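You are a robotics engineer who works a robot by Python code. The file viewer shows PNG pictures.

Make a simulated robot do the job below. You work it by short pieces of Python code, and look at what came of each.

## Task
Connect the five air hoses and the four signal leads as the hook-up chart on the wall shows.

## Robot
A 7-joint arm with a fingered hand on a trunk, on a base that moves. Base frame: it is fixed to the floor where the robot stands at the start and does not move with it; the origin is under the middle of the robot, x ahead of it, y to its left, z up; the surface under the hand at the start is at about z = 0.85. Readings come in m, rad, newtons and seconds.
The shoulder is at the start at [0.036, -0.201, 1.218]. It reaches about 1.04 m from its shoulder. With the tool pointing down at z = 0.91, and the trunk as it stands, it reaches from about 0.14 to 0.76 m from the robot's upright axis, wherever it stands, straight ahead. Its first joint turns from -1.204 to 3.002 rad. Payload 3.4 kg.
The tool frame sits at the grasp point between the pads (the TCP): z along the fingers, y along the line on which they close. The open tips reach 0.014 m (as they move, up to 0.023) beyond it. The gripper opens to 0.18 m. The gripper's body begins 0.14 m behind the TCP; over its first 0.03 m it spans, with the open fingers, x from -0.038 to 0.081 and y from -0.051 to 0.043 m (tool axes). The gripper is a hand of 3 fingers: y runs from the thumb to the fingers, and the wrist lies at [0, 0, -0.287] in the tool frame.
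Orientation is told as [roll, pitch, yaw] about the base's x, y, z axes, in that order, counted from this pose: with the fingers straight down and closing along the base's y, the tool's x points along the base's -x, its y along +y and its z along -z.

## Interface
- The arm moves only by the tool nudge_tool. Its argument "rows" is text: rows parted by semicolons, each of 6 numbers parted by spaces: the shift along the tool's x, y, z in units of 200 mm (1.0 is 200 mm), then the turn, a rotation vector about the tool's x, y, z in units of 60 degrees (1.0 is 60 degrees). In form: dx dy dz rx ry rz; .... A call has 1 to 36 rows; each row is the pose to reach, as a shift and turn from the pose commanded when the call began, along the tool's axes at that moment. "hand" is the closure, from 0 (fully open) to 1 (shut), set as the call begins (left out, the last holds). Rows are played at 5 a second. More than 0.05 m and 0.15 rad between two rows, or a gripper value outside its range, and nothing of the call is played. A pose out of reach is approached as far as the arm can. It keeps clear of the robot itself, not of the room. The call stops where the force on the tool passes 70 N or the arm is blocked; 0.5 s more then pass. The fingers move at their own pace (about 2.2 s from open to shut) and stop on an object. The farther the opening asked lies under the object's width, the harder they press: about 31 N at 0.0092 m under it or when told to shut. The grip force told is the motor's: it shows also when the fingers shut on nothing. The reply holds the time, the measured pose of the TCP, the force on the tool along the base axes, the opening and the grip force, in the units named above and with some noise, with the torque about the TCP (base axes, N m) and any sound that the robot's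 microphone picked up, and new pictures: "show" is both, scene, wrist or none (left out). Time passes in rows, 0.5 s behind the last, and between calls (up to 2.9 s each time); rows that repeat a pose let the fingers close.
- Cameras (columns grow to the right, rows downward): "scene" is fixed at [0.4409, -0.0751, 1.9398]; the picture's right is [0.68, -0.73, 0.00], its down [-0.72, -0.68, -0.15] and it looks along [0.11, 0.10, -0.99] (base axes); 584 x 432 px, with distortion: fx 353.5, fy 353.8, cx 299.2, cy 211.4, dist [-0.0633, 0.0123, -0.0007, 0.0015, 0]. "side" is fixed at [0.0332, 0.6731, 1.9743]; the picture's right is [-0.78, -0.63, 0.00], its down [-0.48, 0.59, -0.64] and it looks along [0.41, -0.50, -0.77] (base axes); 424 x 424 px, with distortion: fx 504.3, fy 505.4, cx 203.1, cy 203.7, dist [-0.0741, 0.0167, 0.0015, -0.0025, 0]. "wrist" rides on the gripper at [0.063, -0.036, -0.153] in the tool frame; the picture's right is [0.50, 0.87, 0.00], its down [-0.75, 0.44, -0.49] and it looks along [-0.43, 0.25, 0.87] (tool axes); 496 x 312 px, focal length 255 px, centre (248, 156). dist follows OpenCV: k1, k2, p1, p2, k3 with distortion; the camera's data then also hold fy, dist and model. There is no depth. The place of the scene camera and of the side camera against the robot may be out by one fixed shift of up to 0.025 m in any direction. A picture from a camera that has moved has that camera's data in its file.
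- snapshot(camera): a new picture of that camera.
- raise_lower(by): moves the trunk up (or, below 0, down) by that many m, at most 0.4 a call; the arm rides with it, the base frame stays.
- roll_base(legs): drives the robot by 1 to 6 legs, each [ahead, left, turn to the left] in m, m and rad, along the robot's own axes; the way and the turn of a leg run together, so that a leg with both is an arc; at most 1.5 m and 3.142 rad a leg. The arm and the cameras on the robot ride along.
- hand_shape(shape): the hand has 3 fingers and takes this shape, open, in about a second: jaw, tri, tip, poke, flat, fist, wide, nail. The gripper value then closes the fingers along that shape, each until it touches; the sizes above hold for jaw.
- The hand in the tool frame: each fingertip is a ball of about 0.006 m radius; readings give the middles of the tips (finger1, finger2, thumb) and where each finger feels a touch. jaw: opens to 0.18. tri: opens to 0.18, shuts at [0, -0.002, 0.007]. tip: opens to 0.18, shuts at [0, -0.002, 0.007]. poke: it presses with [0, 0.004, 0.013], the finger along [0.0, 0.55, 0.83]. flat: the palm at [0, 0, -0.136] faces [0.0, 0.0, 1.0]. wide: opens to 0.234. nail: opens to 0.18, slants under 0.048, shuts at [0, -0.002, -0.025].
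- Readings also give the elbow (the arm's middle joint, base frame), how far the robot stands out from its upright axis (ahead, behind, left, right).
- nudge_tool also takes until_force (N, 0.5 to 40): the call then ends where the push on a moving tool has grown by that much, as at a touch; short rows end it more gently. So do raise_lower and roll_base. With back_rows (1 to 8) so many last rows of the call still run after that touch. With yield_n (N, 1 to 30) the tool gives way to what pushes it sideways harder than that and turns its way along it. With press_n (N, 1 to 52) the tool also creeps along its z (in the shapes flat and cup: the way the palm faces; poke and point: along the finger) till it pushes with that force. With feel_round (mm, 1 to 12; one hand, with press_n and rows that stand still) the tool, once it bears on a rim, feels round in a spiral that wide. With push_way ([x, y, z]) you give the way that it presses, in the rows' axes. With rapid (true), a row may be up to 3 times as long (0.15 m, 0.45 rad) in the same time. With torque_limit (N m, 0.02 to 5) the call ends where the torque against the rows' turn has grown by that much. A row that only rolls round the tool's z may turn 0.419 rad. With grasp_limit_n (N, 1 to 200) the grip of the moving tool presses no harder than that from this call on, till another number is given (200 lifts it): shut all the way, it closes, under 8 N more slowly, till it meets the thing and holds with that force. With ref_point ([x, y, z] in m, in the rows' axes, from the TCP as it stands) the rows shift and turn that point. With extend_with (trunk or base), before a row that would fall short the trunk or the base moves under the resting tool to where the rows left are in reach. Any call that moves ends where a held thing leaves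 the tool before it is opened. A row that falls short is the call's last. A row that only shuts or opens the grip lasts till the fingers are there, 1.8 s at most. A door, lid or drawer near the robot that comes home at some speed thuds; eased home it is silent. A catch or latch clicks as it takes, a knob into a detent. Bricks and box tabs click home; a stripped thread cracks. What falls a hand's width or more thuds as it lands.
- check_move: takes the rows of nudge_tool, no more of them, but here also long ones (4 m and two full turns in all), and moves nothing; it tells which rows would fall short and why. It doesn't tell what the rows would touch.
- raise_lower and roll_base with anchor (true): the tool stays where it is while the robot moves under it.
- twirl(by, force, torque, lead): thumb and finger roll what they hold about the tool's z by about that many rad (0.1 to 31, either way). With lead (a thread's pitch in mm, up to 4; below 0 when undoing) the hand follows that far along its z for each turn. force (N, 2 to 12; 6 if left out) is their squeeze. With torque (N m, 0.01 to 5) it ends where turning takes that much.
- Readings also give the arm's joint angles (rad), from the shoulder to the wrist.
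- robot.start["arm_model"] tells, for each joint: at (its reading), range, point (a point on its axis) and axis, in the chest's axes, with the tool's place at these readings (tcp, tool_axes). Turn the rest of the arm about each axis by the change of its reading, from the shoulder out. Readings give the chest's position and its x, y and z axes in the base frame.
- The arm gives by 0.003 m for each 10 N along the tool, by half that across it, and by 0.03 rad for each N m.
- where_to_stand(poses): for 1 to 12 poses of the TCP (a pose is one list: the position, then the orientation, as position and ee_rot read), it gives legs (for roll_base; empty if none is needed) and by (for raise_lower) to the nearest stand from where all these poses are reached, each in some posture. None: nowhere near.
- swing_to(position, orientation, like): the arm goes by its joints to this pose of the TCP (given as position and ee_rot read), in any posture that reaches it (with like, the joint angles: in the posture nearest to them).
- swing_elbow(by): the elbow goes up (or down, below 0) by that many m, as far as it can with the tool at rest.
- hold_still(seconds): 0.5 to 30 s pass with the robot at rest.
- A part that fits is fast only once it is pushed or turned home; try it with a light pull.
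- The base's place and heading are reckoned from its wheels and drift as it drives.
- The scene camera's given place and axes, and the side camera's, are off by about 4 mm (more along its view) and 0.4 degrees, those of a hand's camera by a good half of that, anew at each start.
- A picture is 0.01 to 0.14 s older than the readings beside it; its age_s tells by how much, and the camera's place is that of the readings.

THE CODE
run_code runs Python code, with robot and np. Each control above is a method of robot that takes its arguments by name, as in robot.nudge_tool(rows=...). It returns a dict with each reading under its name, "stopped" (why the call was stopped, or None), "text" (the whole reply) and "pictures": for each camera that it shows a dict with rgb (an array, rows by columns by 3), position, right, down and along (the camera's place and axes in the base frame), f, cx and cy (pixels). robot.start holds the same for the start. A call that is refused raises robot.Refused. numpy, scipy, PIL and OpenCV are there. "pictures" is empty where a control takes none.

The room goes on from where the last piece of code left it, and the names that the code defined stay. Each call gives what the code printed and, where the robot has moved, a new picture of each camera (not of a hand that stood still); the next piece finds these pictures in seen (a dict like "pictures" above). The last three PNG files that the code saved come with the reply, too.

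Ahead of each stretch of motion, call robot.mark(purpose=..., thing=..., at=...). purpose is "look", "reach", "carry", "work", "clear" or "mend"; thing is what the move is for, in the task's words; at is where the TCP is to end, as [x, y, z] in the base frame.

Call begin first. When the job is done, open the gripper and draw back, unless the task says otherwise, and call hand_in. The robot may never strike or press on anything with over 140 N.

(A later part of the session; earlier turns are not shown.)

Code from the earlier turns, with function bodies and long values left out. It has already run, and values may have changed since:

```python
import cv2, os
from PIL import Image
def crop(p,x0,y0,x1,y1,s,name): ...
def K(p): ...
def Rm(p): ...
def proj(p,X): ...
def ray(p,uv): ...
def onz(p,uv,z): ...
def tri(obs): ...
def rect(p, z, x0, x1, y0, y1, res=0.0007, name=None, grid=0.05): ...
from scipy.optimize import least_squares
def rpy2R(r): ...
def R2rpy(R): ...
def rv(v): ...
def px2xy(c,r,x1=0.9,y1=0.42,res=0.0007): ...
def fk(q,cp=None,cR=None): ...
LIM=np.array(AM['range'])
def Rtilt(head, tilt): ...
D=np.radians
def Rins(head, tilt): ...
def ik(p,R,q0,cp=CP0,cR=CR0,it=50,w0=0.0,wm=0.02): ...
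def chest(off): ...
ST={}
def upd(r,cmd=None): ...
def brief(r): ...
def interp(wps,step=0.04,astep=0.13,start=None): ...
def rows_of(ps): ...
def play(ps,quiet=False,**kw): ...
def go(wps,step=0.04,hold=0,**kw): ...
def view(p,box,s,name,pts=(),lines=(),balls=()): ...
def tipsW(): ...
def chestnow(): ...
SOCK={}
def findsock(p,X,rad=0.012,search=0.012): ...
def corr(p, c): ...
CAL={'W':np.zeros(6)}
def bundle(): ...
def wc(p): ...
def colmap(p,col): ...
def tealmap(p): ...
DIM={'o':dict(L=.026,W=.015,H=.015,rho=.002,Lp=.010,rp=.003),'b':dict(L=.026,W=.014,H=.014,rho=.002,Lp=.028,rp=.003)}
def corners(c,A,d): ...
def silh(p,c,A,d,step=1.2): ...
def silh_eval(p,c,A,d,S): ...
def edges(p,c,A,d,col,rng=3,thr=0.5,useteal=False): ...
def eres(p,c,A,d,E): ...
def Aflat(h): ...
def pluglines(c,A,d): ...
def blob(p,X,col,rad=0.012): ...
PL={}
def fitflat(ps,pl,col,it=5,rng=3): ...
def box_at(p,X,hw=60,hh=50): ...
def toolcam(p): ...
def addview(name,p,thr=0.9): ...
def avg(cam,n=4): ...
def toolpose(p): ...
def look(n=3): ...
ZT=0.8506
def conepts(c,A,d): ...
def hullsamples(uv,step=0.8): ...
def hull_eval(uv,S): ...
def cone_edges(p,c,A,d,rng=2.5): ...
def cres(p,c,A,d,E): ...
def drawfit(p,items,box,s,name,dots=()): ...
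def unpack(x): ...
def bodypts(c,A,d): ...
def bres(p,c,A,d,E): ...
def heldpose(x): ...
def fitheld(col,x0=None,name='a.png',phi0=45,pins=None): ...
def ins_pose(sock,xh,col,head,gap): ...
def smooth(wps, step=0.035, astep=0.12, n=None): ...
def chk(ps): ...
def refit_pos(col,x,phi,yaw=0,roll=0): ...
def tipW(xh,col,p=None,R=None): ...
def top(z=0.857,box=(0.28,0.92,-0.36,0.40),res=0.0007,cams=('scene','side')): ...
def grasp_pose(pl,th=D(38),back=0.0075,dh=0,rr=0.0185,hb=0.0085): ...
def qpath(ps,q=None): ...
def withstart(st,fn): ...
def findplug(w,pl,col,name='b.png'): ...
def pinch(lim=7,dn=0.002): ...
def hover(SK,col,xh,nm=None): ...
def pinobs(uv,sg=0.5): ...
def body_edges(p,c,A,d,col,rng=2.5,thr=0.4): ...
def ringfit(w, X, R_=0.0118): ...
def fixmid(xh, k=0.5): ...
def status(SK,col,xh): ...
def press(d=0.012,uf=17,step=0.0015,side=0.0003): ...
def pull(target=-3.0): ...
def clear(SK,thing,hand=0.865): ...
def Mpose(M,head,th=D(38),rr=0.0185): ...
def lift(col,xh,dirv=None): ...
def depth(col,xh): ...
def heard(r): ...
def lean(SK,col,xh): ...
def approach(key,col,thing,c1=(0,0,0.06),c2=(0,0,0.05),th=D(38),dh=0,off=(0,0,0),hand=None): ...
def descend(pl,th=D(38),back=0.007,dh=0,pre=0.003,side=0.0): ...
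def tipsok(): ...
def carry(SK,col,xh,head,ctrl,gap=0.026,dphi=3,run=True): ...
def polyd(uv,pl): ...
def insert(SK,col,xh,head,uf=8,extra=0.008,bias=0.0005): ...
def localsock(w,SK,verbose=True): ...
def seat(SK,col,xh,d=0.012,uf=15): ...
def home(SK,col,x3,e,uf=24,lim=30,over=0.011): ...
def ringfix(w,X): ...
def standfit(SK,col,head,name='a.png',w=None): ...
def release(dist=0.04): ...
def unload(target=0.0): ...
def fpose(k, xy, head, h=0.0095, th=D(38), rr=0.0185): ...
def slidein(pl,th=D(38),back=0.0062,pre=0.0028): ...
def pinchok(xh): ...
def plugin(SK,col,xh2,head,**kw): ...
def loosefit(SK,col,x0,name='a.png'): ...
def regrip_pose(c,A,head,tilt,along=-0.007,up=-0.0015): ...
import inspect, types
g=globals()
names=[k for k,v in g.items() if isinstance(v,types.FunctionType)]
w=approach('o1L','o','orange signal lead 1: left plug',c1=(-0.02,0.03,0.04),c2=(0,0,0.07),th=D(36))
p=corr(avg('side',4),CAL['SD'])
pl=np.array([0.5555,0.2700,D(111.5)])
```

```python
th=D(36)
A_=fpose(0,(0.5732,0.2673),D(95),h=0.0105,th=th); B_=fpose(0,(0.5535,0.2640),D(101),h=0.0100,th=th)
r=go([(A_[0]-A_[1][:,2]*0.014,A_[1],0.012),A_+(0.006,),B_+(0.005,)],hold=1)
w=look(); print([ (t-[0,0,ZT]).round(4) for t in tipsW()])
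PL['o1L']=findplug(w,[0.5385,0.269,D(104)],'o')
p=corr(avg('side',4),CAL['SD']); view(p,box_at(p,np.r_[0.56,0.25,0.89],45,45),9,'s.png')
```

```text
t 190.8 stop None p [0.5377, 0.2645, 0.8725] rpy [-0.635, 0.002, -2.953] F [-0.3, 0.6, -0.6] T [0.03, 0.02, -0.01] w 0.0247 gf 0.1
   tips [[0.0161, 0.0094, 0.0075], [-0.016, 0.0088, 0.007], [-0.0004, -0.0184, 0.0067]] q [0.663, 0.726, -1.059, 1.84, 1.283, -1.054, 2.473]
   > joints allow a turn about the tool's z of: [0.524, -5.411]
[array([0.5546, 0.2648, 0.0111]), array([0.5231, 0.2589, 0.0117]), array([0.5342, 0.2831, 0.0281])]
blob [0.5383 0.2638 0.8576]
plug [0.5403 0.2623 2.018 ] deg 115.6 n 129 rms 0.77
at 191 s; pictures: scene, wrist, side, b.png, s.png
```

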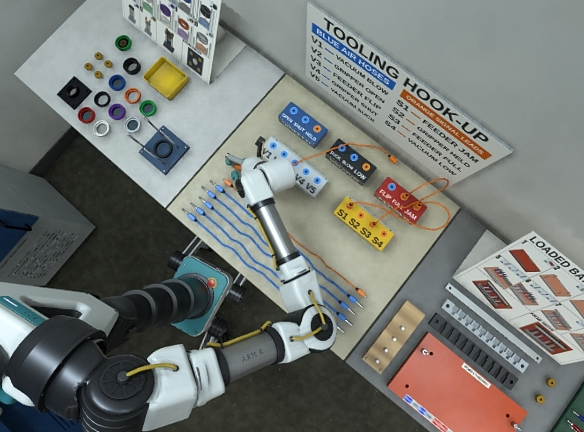

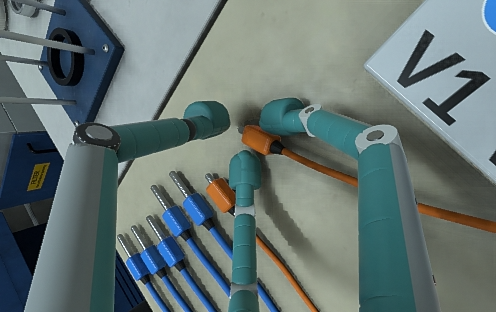

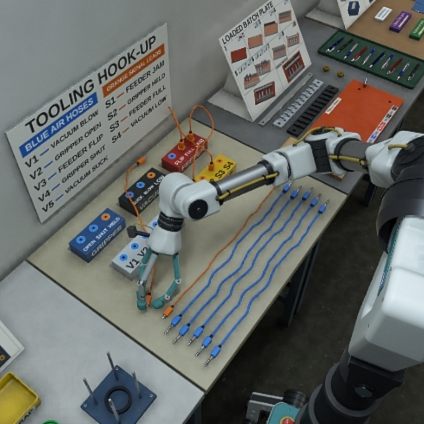

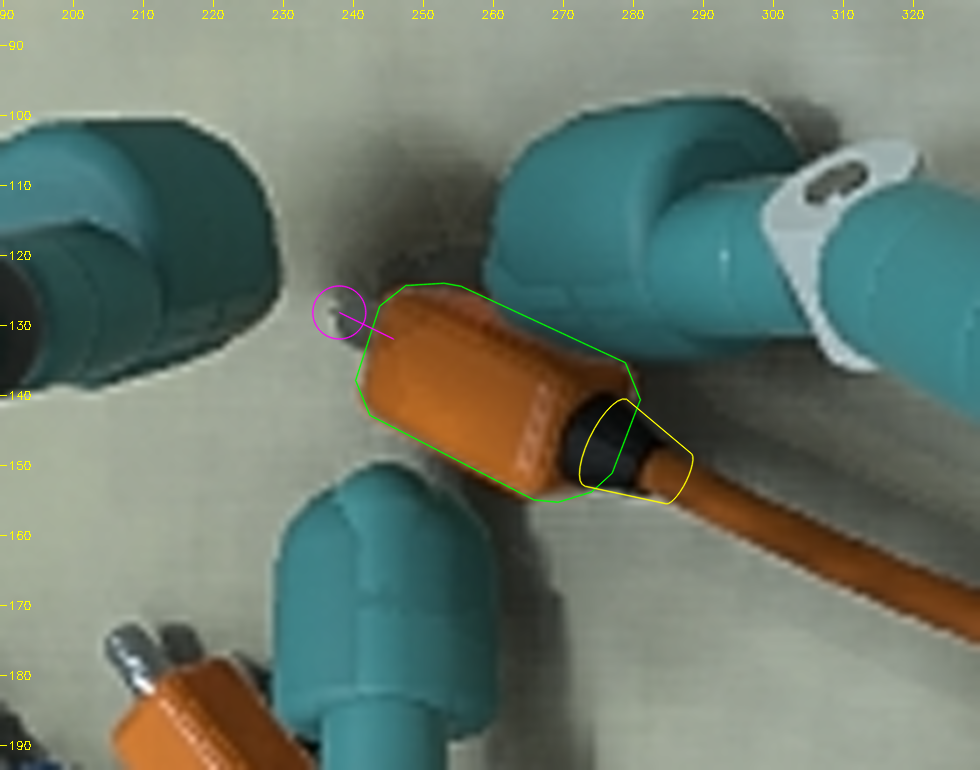

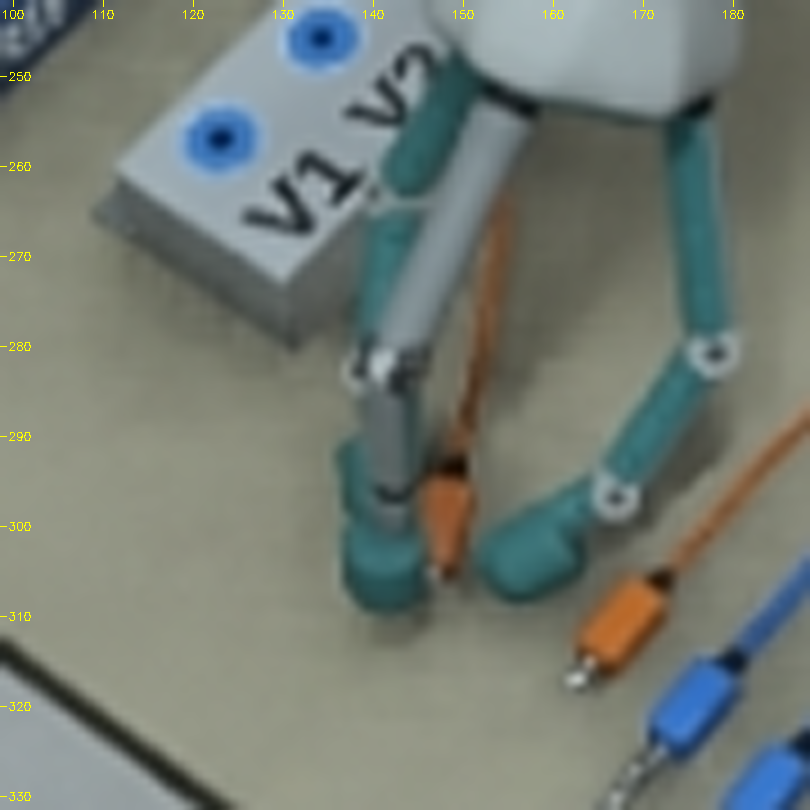

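```python
def findplug2(w,pl,col,name='b.png',pitch=0.0,sr=0.03):
    d=DIM[col]; x=np.r_[pl[:3],pitch,0.0]
    def pose(x):
        A=Aflat(x[2])@rv([0,x[3],0])@rv([x[4],0,0]); h=d['rho']+np.abs(A[2])@(np.array([d['L'],d['W'],d['H']])/2-d['rho'])
        return np.r_[x[:2],ZT+h],A
    for k in range(7):
        rg=5 if k<2 else 3 if k<4 else 2; c,A=pose(x); E=(body_edges(w,c,A,d,col,rng=rg),cone_edges(w,c,A,d,rng=rg)); x0=x.copy()
        s=least_squares(lambda y:np.r_[bres(w,*pose(y),d,E[0]),0.7*cres(w,*pose(y),d,E[1]),(y-x0)[:3]*[10,10,.1],y[3]/0.3,y[4]/sr],x+[0,0,0,1e-3,0],x_scale=[.001,.001,.05,.05,.05],loss='soft_l1',f_scale=0.4); x=s.x
    c,A=pose(x); print('plug',c.round(4),'deg',np.degrees(x[2:]).round(1),'n',len(s.fun),'rms',np.std(s.fun).round(2))
    if name: drawfit(w,[(c,A,d)],box_at(w,c,50,40),10,name)
    return x,c,A
w=look(6)
x,c,A=findplug2(w,PL['o1L'],'o',pitch=0.1)
p=corr(avg('side',8),CAL['SD']); drawfit(p,[(c,A,DIM['o'])],box_at(p,c,25,25),16,'s.png')
```

```text
plug [0.5415 0.2618 0.8604] deg [118.2  14.8  -4.1] n 153 rms 0.38
at 191 s; pictures: b.png, s.png
```

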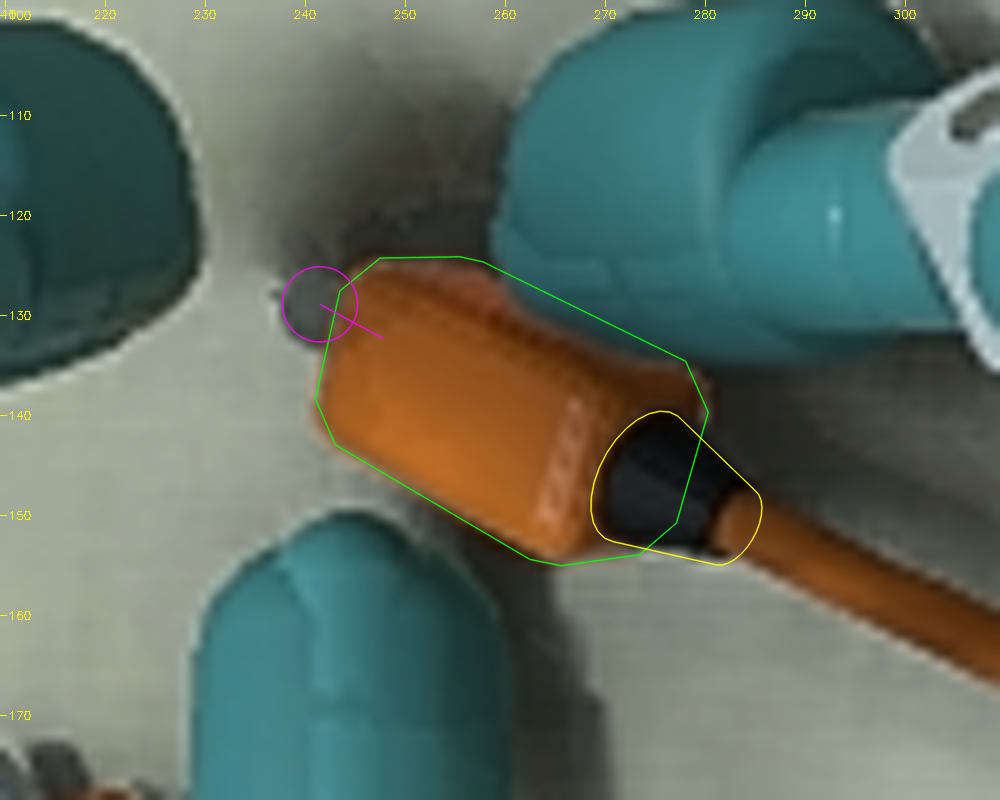

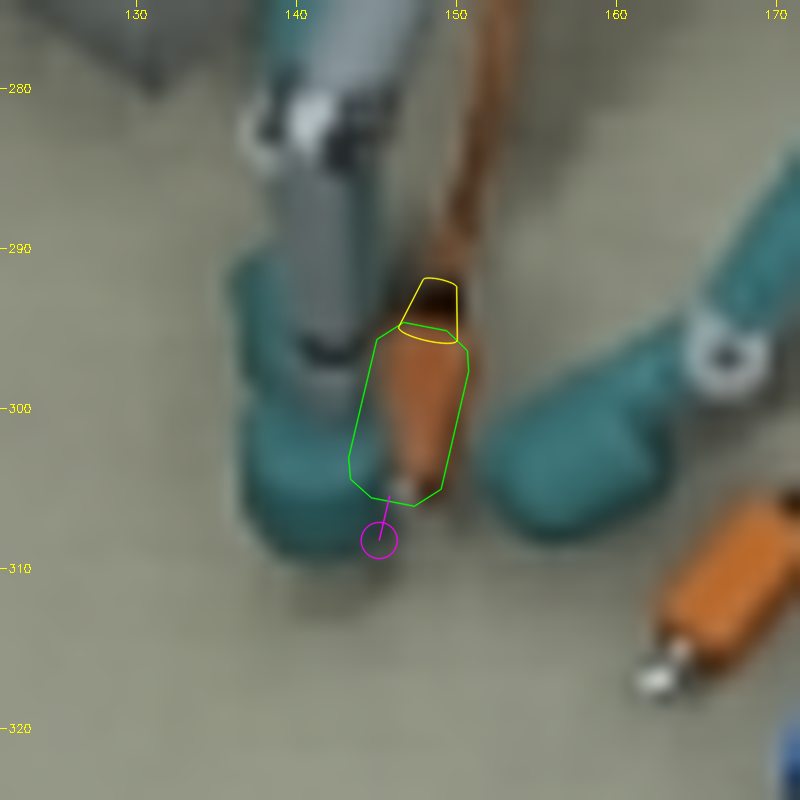

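```python
pl=np.r_[c[:2],x[2]]; PL['o1L']=pl
gp,gR=grasp_pose(pl,D(37),0.0066,hb=0.0088)
r=go([(gp,gR,0.004)],hold=1); w=look(); print([ (t-[0,0,ZT]).round(4) for t in tipsW()],((ST['p']-gp)*1e3).round(1))
x,c,A=findplug2(w,pl,'o',pitch=0.25)
print('tips in plug frame',((np.array(tipsW())-c)@A*1e3).round(1))
```

```text
t 192.9 stop None p [0.5421, 0.2575, 0.8692] rpy [-0.645, -0.002, -2.649] F [0.6, -0.7, 0.0] T [-0.03, 0.01, 0.03] w 0.0247 gf 0.1
   tips [[0.0161, 0.0094, 0.0075], [-0.016, 0.0088, 0.007], [-0.0004, -0.0184, 0.0067]] q [0.784, 0.658, -1.087, 1.635, 1.531, -1.215, 2.053]
   > joints allow a turn about the tool's z of: [0.873, -4.887]
[array([0.559 , 0.2617, 0.0085]), array([0.5306, 0.2466, 0.0094]), array([0.5342, 0.273 , 0.0259])] [-0.7  0.3  0.3]
plug [0.5406 0.2619 0.86  ] deg [119.4  13.3  -1.9] n 126 rms 0.23
tips in plug frame [[ -8.7 -15.7  -3.5]
 [ -8.2  16.3  -1.4]
 [  8.7  -0.4  19.1]]
at 193 s; pictures: scene, wrist, side, b.png
```

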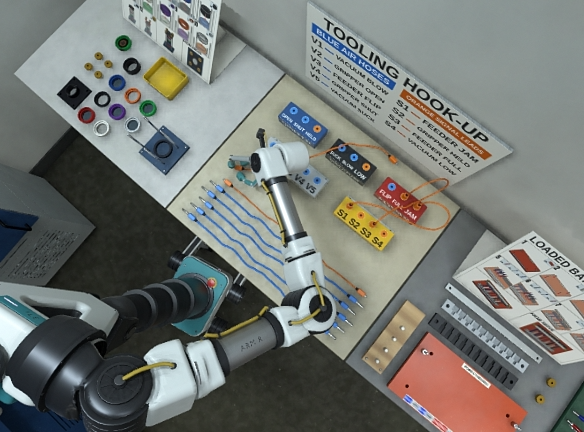

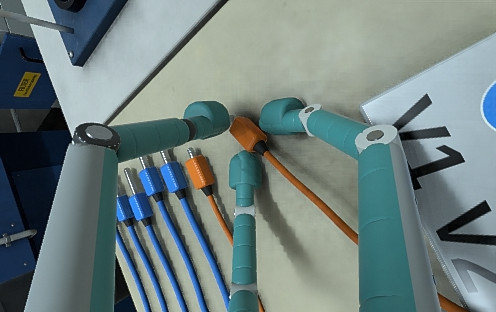

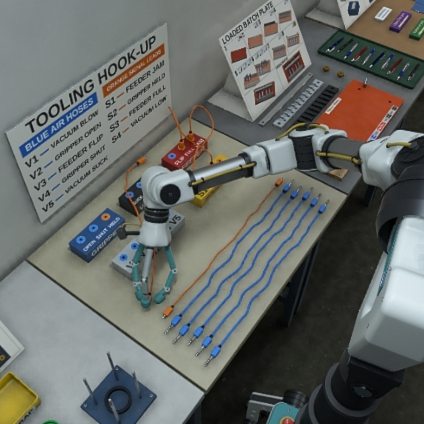

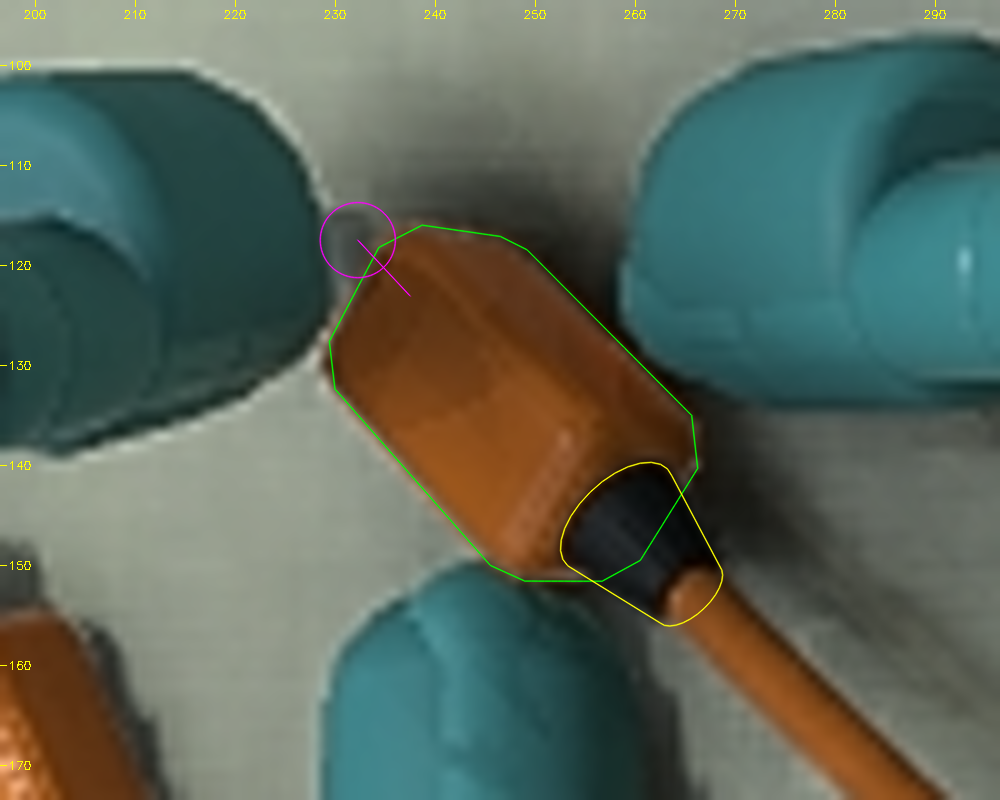

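```python
w=pinch(dn=0.0); xh=fitheld('o',phi0=50); print(pinchok(xh))
if pinchok(xh):
    robot.mark(purpose='mend',thing='orange signal lead 1: lift it so that its far plug comes out from behind the black block',at=[0.50,0.25,1.40])
    xh=lift('o',xh)
```

```text
t 194.2 stop None p [0.5421, 0.2572, 0.8694] rpy [-0.649, -0.003, -2.649] F [-0.5, -0.2, 0.9] T [0.03, 0.0, 0.0] w 0.0132 gf 6.7
   tips [[0.0109, 0.0055, 0.0081], [-0.0102, 0.006, 0.0071], [0.0001, -0.01, 0.0061]] q [0.784, 0.66, -1.086, 1.635, 1.532, -1.215, 2.051]
   > mean force: [-0.1, 0.23, 0.61]
   > touch: [[0.0071, 0.0051, 0.0066], [-0.0055, 0.006, 0.0066], [0.0, -0.0068, 0.009]]
   > joints allow a turn about the tool's z of: [0.873, -4.887]
tips h [10.6, 11.2, 21.6]
held: phi 56.2 yaw 1.4 roll -0.2 sd [1.  0.4 0.9] tips in plug frame mm [[-4.1, -10.6, -2.8], [-4.6, 10.6, -2.6], [3.2, 0.0, 11.2]] n 50 30 rms 0.39
True
t 197.4 stop None p [0.5522, 0.24, 0.9204] rpy [-0.646, -0.004, -2.648] F [-0.2, -0.4, -0.3] T [0.02, 0.0, 0.02] w 0.0124 gf 18.7
   tips [[0.0095, 0.0062, 0.0074], [-0.0102, 0.006, 0.005], [-0.0006, -0.005, 0.0046]] q [0.827, 0.716, -1.042, 1.709, 1.581, -1.279, 2.093]
   > touch: [[0.0069, 0.0058, 0.0071], [-0.0072, 0.0072, 0.0063], [-0.0001, -0.0021, 0.0053]]
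   > joints allow a turn about the tool's z of: [0.873, -5.061]
held: phi 59.8 yaw 1.7 roll 0.0 sd [2.9 1.1 0.9] tips in plug frame mm [[-4.9, -9.9, -1.1], [-6.3, 9.9, 0.3], [-1.3, 0.1, 10.0]] n 36 38 rms 0.66
at 197 s; pictures: scene, wrist, side, a.png, c.png
```

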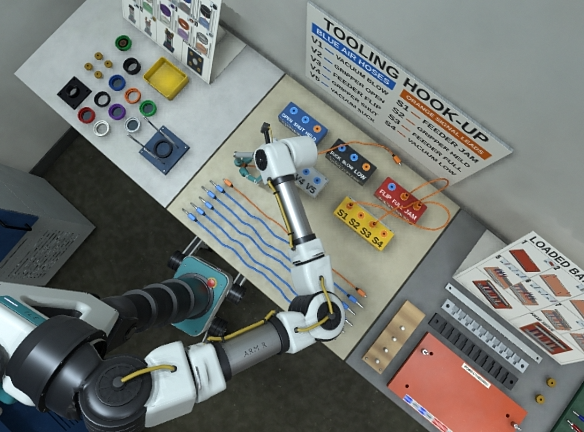

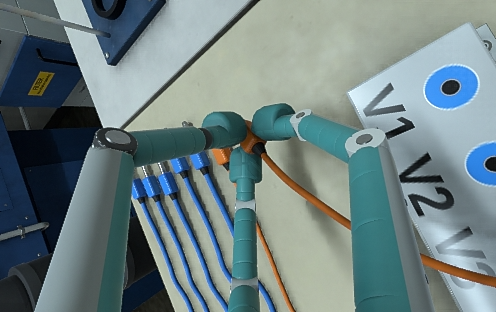

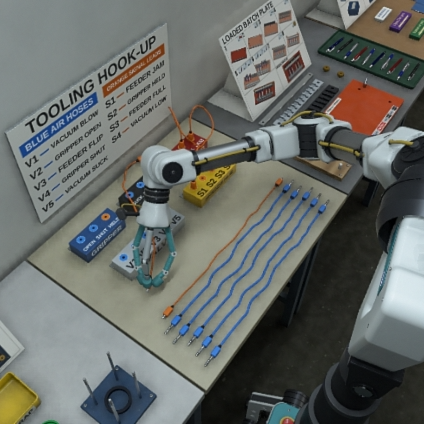

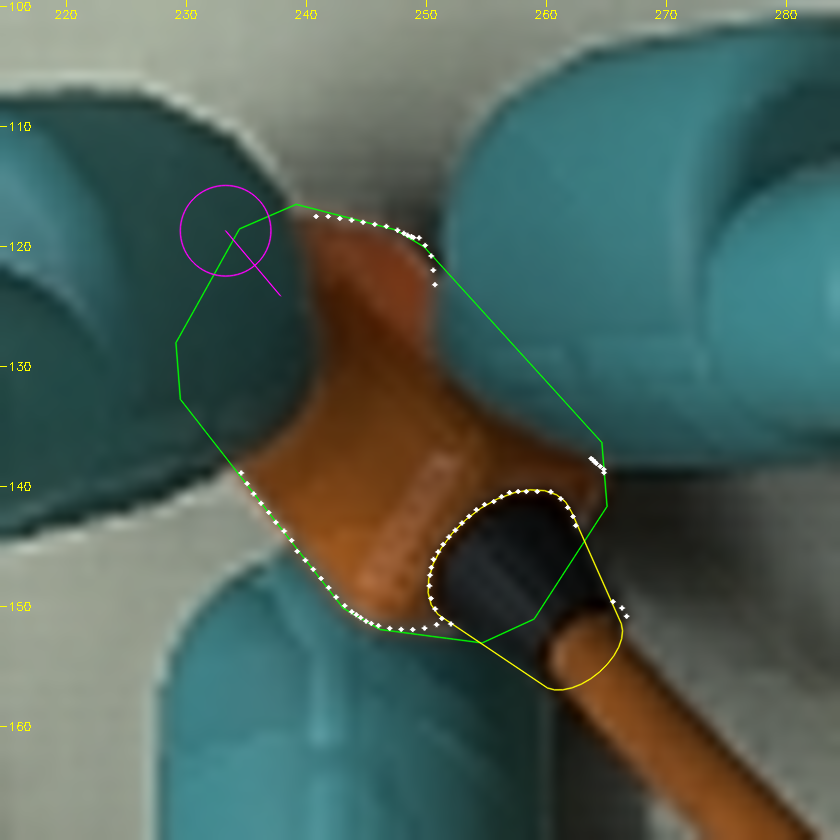

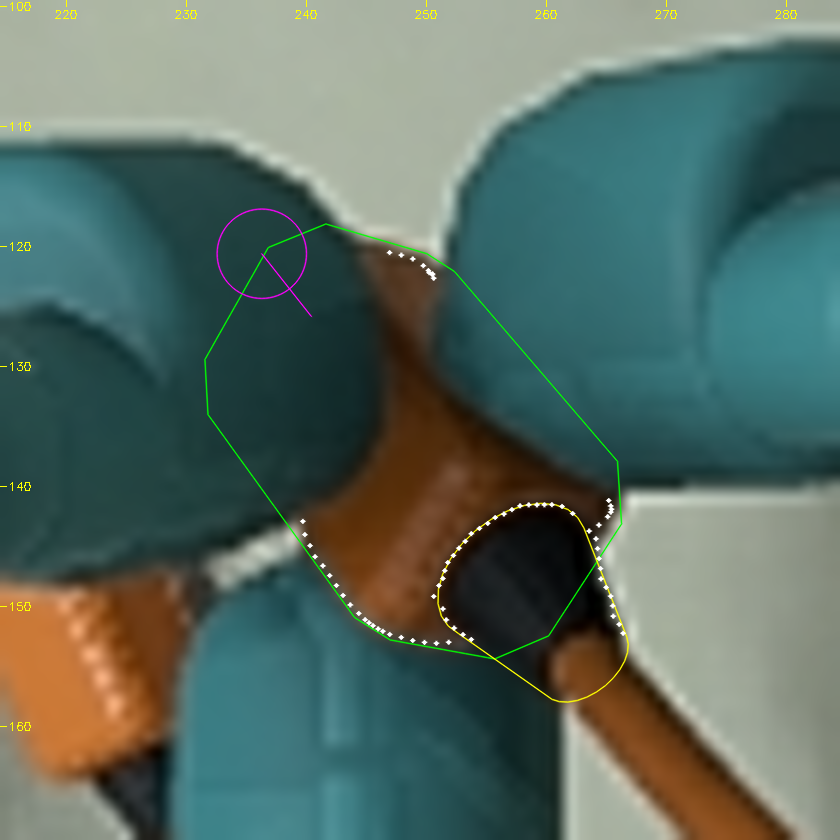

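```python
for tgt,hd,tl in (((0.50,0.24,1.43),118,37),((0.50,0.24,1.43),110,60),((0.48,0.26,1.42),100,70),((0.40,0.36,1.33),110,55)):
    Rt=Rtilt(D(hd),D(tl)); ps=smooth([(ST['cp']+[-0.02,0,0.15],ST['cR']),(np.array(tgt),Rt)],step=0.045)
    o=qpath(ps); print(tgt,hd,tl,len(ps),'maxerr',max(x[1] for x in o).round(4),'margin',min(x[2] for x in o).round(2),o[-1][0].round(2),o[-1][3].round(2)); chk(ps)
print(LIM.T)
```

```text
(0.5, 0.24, 1.43) 118 37 13 maxerr 0.0 margin 0.44 [ 2.02  0.81 -1.34  1.73  2.43 -1.54  2.5 ] [ 0.41 -0.2   1.51]
every row is in reach
fingertips at the last pose, as now bent (base frame): [[0.506, 0.246, 1.42], [0.489, 0.235, 1.42], [0.494, 0.248, 1.428]]
(0.5, 0.24, 1.43) 110 60 13 maxerr 0.0 margin 0.43 [ 1.58  0.99 -0.93  1.9   2.42 -1.29  2.57] [ 0.4  -0.26  1.4 ]
every row is in reach
fingertips at the last pose, as now bent (base frame): [[0.506, 0.248, 1.42], [0.486, 0.24, 1.42], [0.495, 0.249, 1.431]]
(0.48, 0.26, 1.42) 100 70 13 maxerr 0.0 margin 0.35 [ 1.57  1.17 -1.05  2.16  2.41 -0.88  2.62] [ 0.36 -0.31  1.39]
every row is in reach
fingertips at the last pose, as now bent (base frame): [[0.487, 0.268, 1.411], [0.466, 0.263, 1.41], [0.476, 0.268, 1.422]]
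(0.4, 0.36, 1.33) 110 55 12 maxerr 0.0 margin 0.28 [ 2.09  0.86 -1.71  2.24  2.41 -0.67  2.62] [ 0.4  -0.22  1.51]
every row is in reach
fingertips at the last pose, as now bent (base frame): [[0.407, 0.367, 1.319], [0.387, 0.359, 1.319], [0.396, 0.368, 1.329]]
[[-1.15192 -0.40143 -2.56563  0.03491 -2.86234 -2.00713 -3.00197]
 [ 2.96706  2.56563  2.56563  2.51327  2.86234  2.00713  3.00197]]
at 197 s; pictures: scene, wrist, side
```

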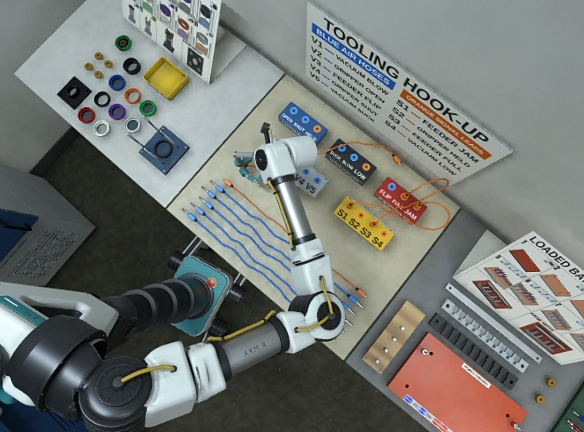

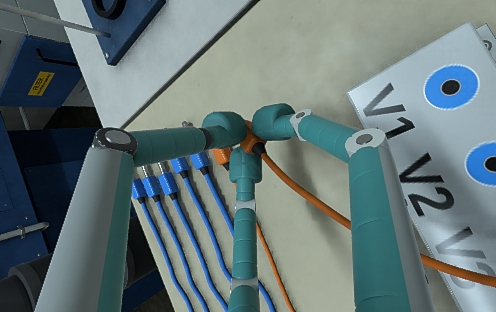

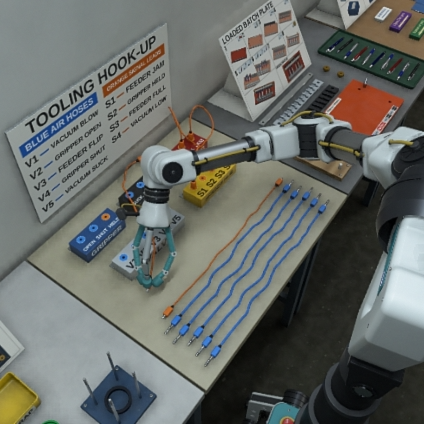

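```python
R1=Rtilt(D(114),D(48)); R2=Rtilt(D(112),D(54))
ps=smooth([(ST['cp']+[-0.01,0,0.09],ST['cR']),(np.array([0.51,0.245,1.15]),R1)])
r=play(ps)
r=go([((0.495,0.25,1.27),R2,0.01)],until_force=4)
look()
p=corr(avg('side',4),CAL['SD']); view(p,(60,60,300,340),4,'s.png')
```

```text
t 199.7 stop None p [0.5094, 0.2452, 1.1491] rpy [-0.834, -0.001, -2.723] F [-0.6, 0.4, -0.2] T [-0.02, 0.01, -0.02] w 0.012 gf 19.1
   tips [[0.0095, 0.0062, 0.0074], [-0.0102, 0.006, 0.005], [-0.0004, -0.0061, 0.005]] q [0.965, 0.887, -0.815, 2.042, 1.895, -1.333, 2.417]
   > touch: [[0.0075, 0.006, 0.0058], [-0.0066, 0.007, 0.006], [-0.0002, -0.0035, 0.0072]]
   > joints allow a turn about the tool's z of: [0.698, -5.411]
t 205.3 stop None p [0.4926, 0.2496, 1.2692] rpy [-0.935, 0.003, -2.753] F [-0.1, -0.8, -0.3] T [0.0, -0.05, -0.01] w 0.0109 gf 18.7
   tips [[0.0095, 0.0062, 0.0074], [-0.0097, 0.0073, 0.0063], [0.0009, -0.0062, 0.0064]] q [1.086, 0.904, -0.695, 2.086, 2.061, -1.349, 2.571]
   > touch: [[0.0063, 0.0059, 0.0068], [-0.0071, 0.0074, 0.0056], [-0.0003, -0.0019, 0.0071]]
   > joints allow a turn about the tool's z of: [0.524, -5.76]
at 206 s; pictures: scene, wrist, side, s.png
```

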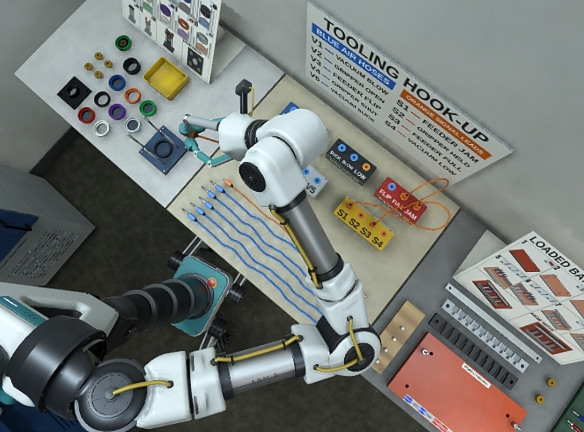

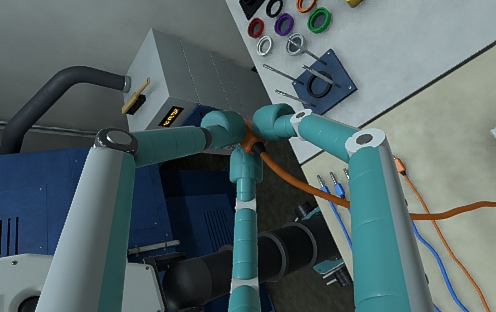

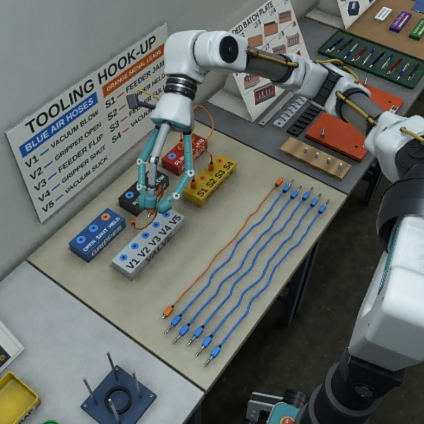

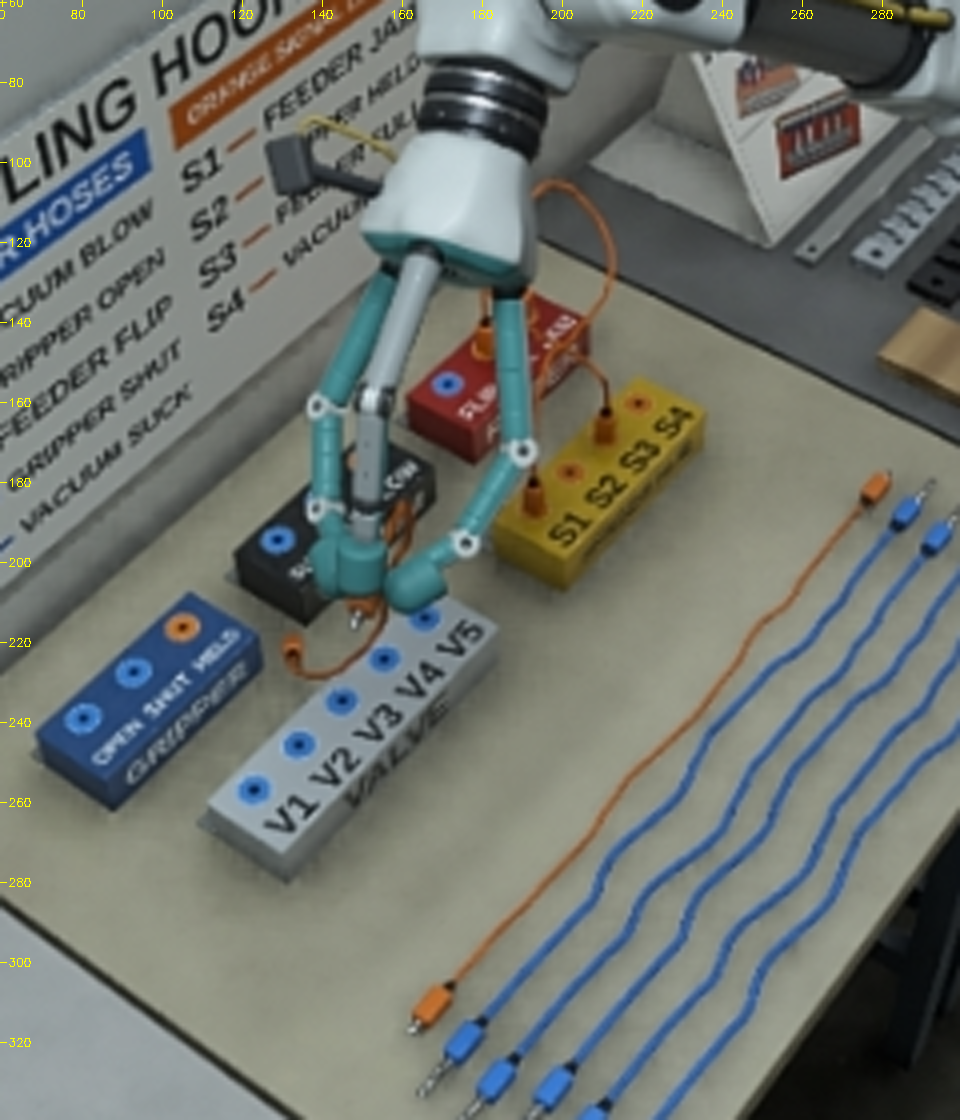

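```python
xh=fitheld('o',xh,name='a.png')
R3=Rtilt(D(114),D(56))
r=go([((0.505,0.235,1.415),R3,0.016)],hold=3)
look(); xh=fitheld('o',xh,name='c.png')
p=corr(avg('side',4),CAL['SD']); view(p,(60,60,300,340),4,'s.png')
```

```text
held: phi 59.8 yaw 3.1 roll 0.1 sd [2.4 0.7 0.9] tips in plug frame mm [[-4.9, -9.6, -2.0], [-5.4, 9.6, -2.4], [0.9, -1.3, 9.2]] n 39 26 rms 0.74
t 208.7 stop None p [0.5057, 0.2352, 1.4129] rpy [-0.974, -0.002, -2.729] F [0.4, -0.3, -0.9] T [0.03, 0.01, -0.02] w 0.011 gf 19.0
   tips [[0.0095, 0.0062, 0.0074], [-0.0097, 0.0073, 0.0063], [0.0009, -0.0062, 0.0064]] q [1.353, 0.82, -0.614, 1.876, 2.236, -1.538, 2.674]
   > mean force: [0.11, -0.04, -0.45]
   > touch: [[0.0072, 0.0064, 0.0062], [-0.0077, 0.0069, 0.0056], [-0.0001, -0.0021, 0.0084]]
   > joints allow a turn about the tool's z of: [0.524, -5.934]
held: phi 59.1 yaw 2.4 roll 0.0 sd [2.2 1.  0.9] tips in plug frame mm [[-5.2, -9.6, -1.7], [-5.9, 9.6, -2.1], [0.7, -1.3, 9.5]] n 37 34 rms 0.63
at 210 s; pictures: scene, wrist, side, a.png, c.png, s.png
```

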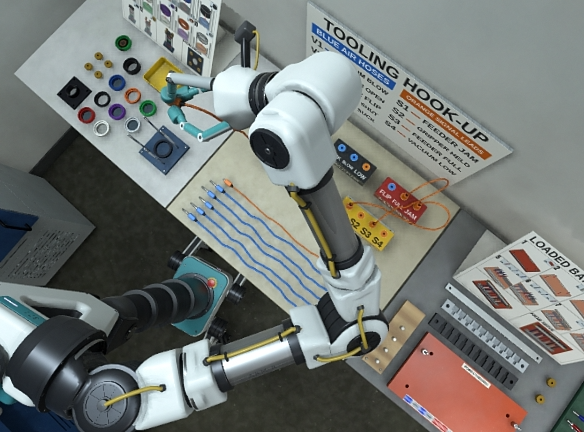

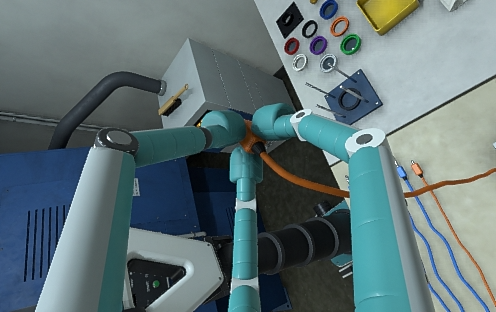

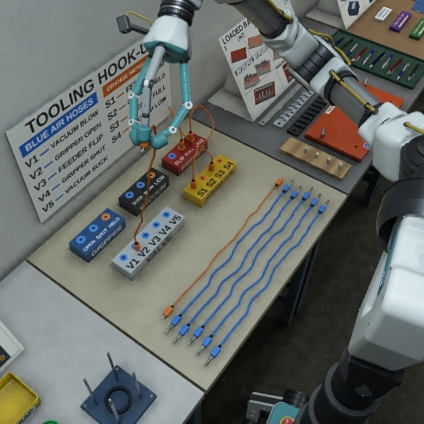

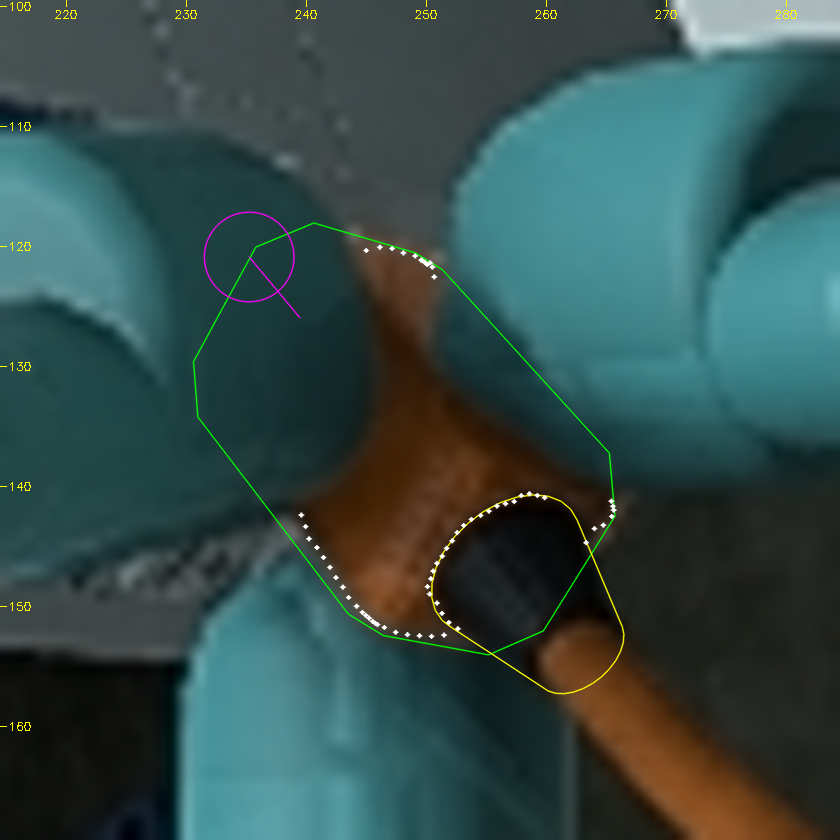

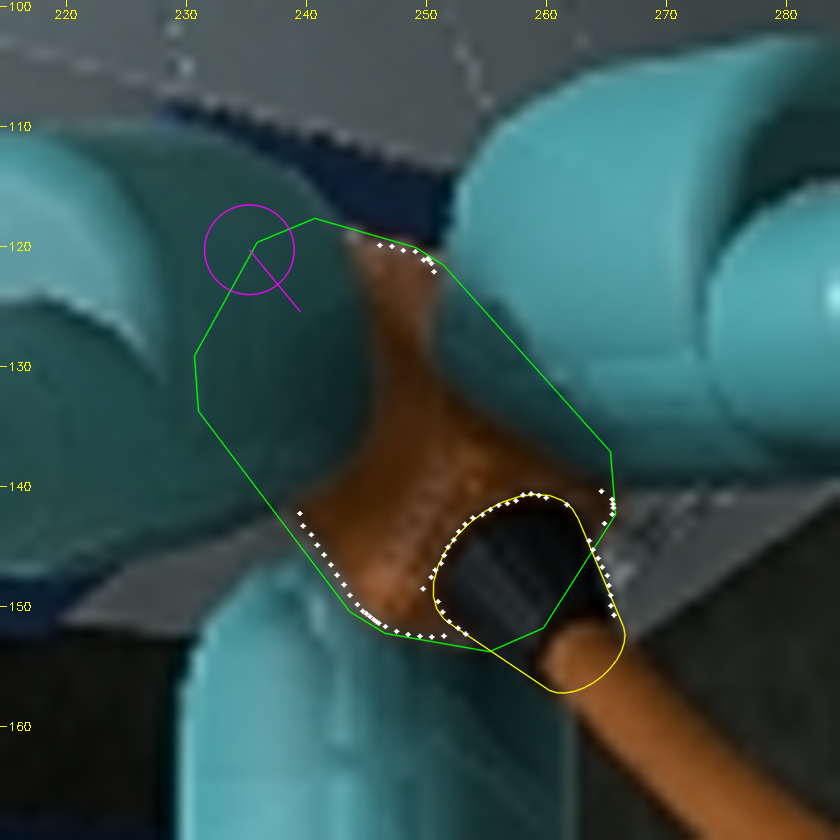

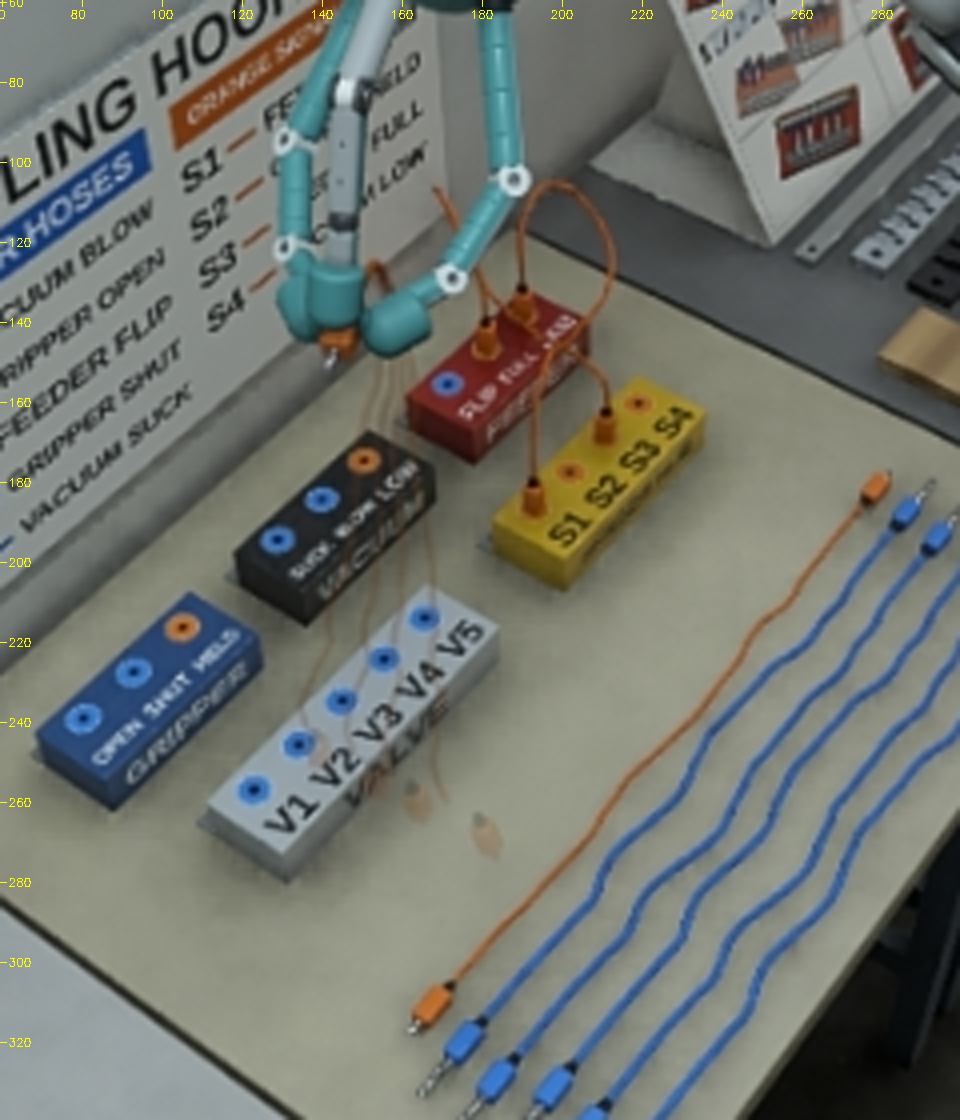

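```python
ims=[]
for k in range(8):
    r=robot.snapshot(camera='side'); q=r['pictures']['side']; ims.append(q['rgb'][170:330,100:240]); print(r.get('time'),end=' ')
Image.fromarray(cv2.resize(np.vstack([np.hstack(ims[:4]),np.hstack(ims[4:])]),None,fx=2.4,fy=2.4,interpolation=cv2.INTER_CUBIC)).save('s.png')
p=corr(q,CAL['SD'])
for X in ((0.54,0.17,0.93),(0.54,0.17,0.857),(0.52,0.2,0.93),(0.56,0.2,0.857)): print(X,proj(p,X).round(0))
```

```text
None None None None None None None None (0.54, 0.17, 0.93) [170. 261.]
(0.54, 0.17, 0.857) [172. 277.]
(0.52, 0.2, 0.93) [168. 274.]
(0.56, 0.2, 0.857) [158. 281.]
at 214 s; pictures: s.png
```

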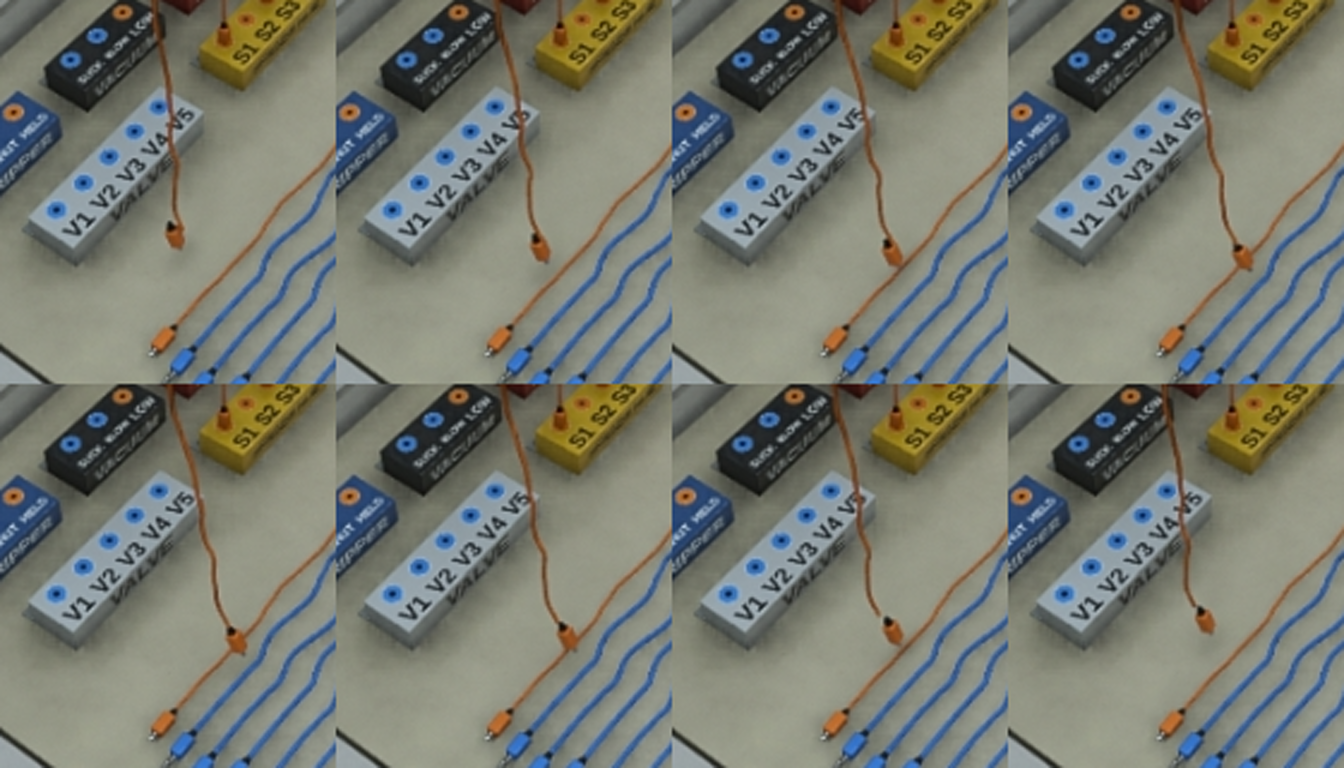

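```python
def trackplug(n=24):
    out=[]
    for k in range(n):
        q=robot.snapshot(camera='side')['pictures']['side']; im=q['rgb'].astype(float)
        m=((im[...,0]-im[...,1]>35)&(im[...,0]-im[...,2]>70)).astype(np.uint8); m[:235]=0; m[300:]=0; m[:,:130]=0; m[:,215:]=0
        m=cv2.erode(m,np.ones((3,3),np.uint8)); ys,xs=np.nonzero(m)
        out.append((xs.mean(),ys.mean()) if len(xs) else (np.nan,np.nan))
    return np.array(out),q
o,q=trackplug(); print(o.round(0).tolist())
p=corr(q,CAL['SD']); m=(np.nanmax(o,0)+np.nanmin(o,0))/2
for z in (0.90,0.92,0.94,0.96): print(z,onz(p,m,z).round(3))
```

```text
[[154.0, 258.0], [151.0, 257.0], [153.0, 259.0], [156.0, 261.0], [164.0, 265.0], [170.0, 268.0], [177.0, 270.0], [185.0, 273.0], [189.0, 274.0], [191.0, 274.0], [190.0, 273.0], [187.0, 271.0], [181.0, 268.0], [175.0, 266.0], [169.0, 263.0], [161.0, 260.0], [157.0, 259.0], [154.0, 258.0], [154.0, 259.0], [157.0, 261.0], [161.0, 263.0], [166.0, 266.0], [175.0, 269.0], [180.0, 271.0]]
0.9 [0.545 0.164 0.9  ]
0.92 [0.535 0.173 0.92 ]
0.94 [0.526 0.183 0.94 ]
0.96 [0.517 0.192 0.96 ]
at 218 s; pictures: none, as the robot has not moved
```

```python
robot.mark(purpose='carry',thing='orange signal lead 1: plug to S4',at=ins_pose(SOCK['S4'],xh,'o',D(10),0.026)[0].tolist())
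R3=ST['cR'].copy()
r=go([((0.52,0.265,1.375),R3,0.012),((0.52,0.265,1.335),R3,0.005),((0.52,0.20,1.28),Rtilt(D(116),D(52)),0.02)],hold=1)
look()
p=corr(avg('side',3),CAL['SD']); view(p,(90,150,260,350),5,'s.png')
```

```text
t 222.7 stop None p [0.5196, 0.2012, 1.2814] rpy [-0.917, 0.005, -2.684] F [0.4, 0.2, -0.4] T [-0.02, 0.01, -0.01] w 0.0109 gf 18.8
   tips [[0.0095, 0.0062, 0.0074], [-0.0097, 0.0073, 0.0063], [0.0009, -0.0062, 0.0064]] q [1.119, 0.923, -0.653, 1.943, 2.161, -1.513, 2.428]
   > touch: [[0.0071, 0.0064, 0.0062], [-0.0076, 0.007, 0.0057], [0.0001, -0.0019, 0.0065]]
   > joints allow a turn about the tool's z of: [0.698, -5.585]
at 223 s; pictures: scene, wrist, side, s.png
```

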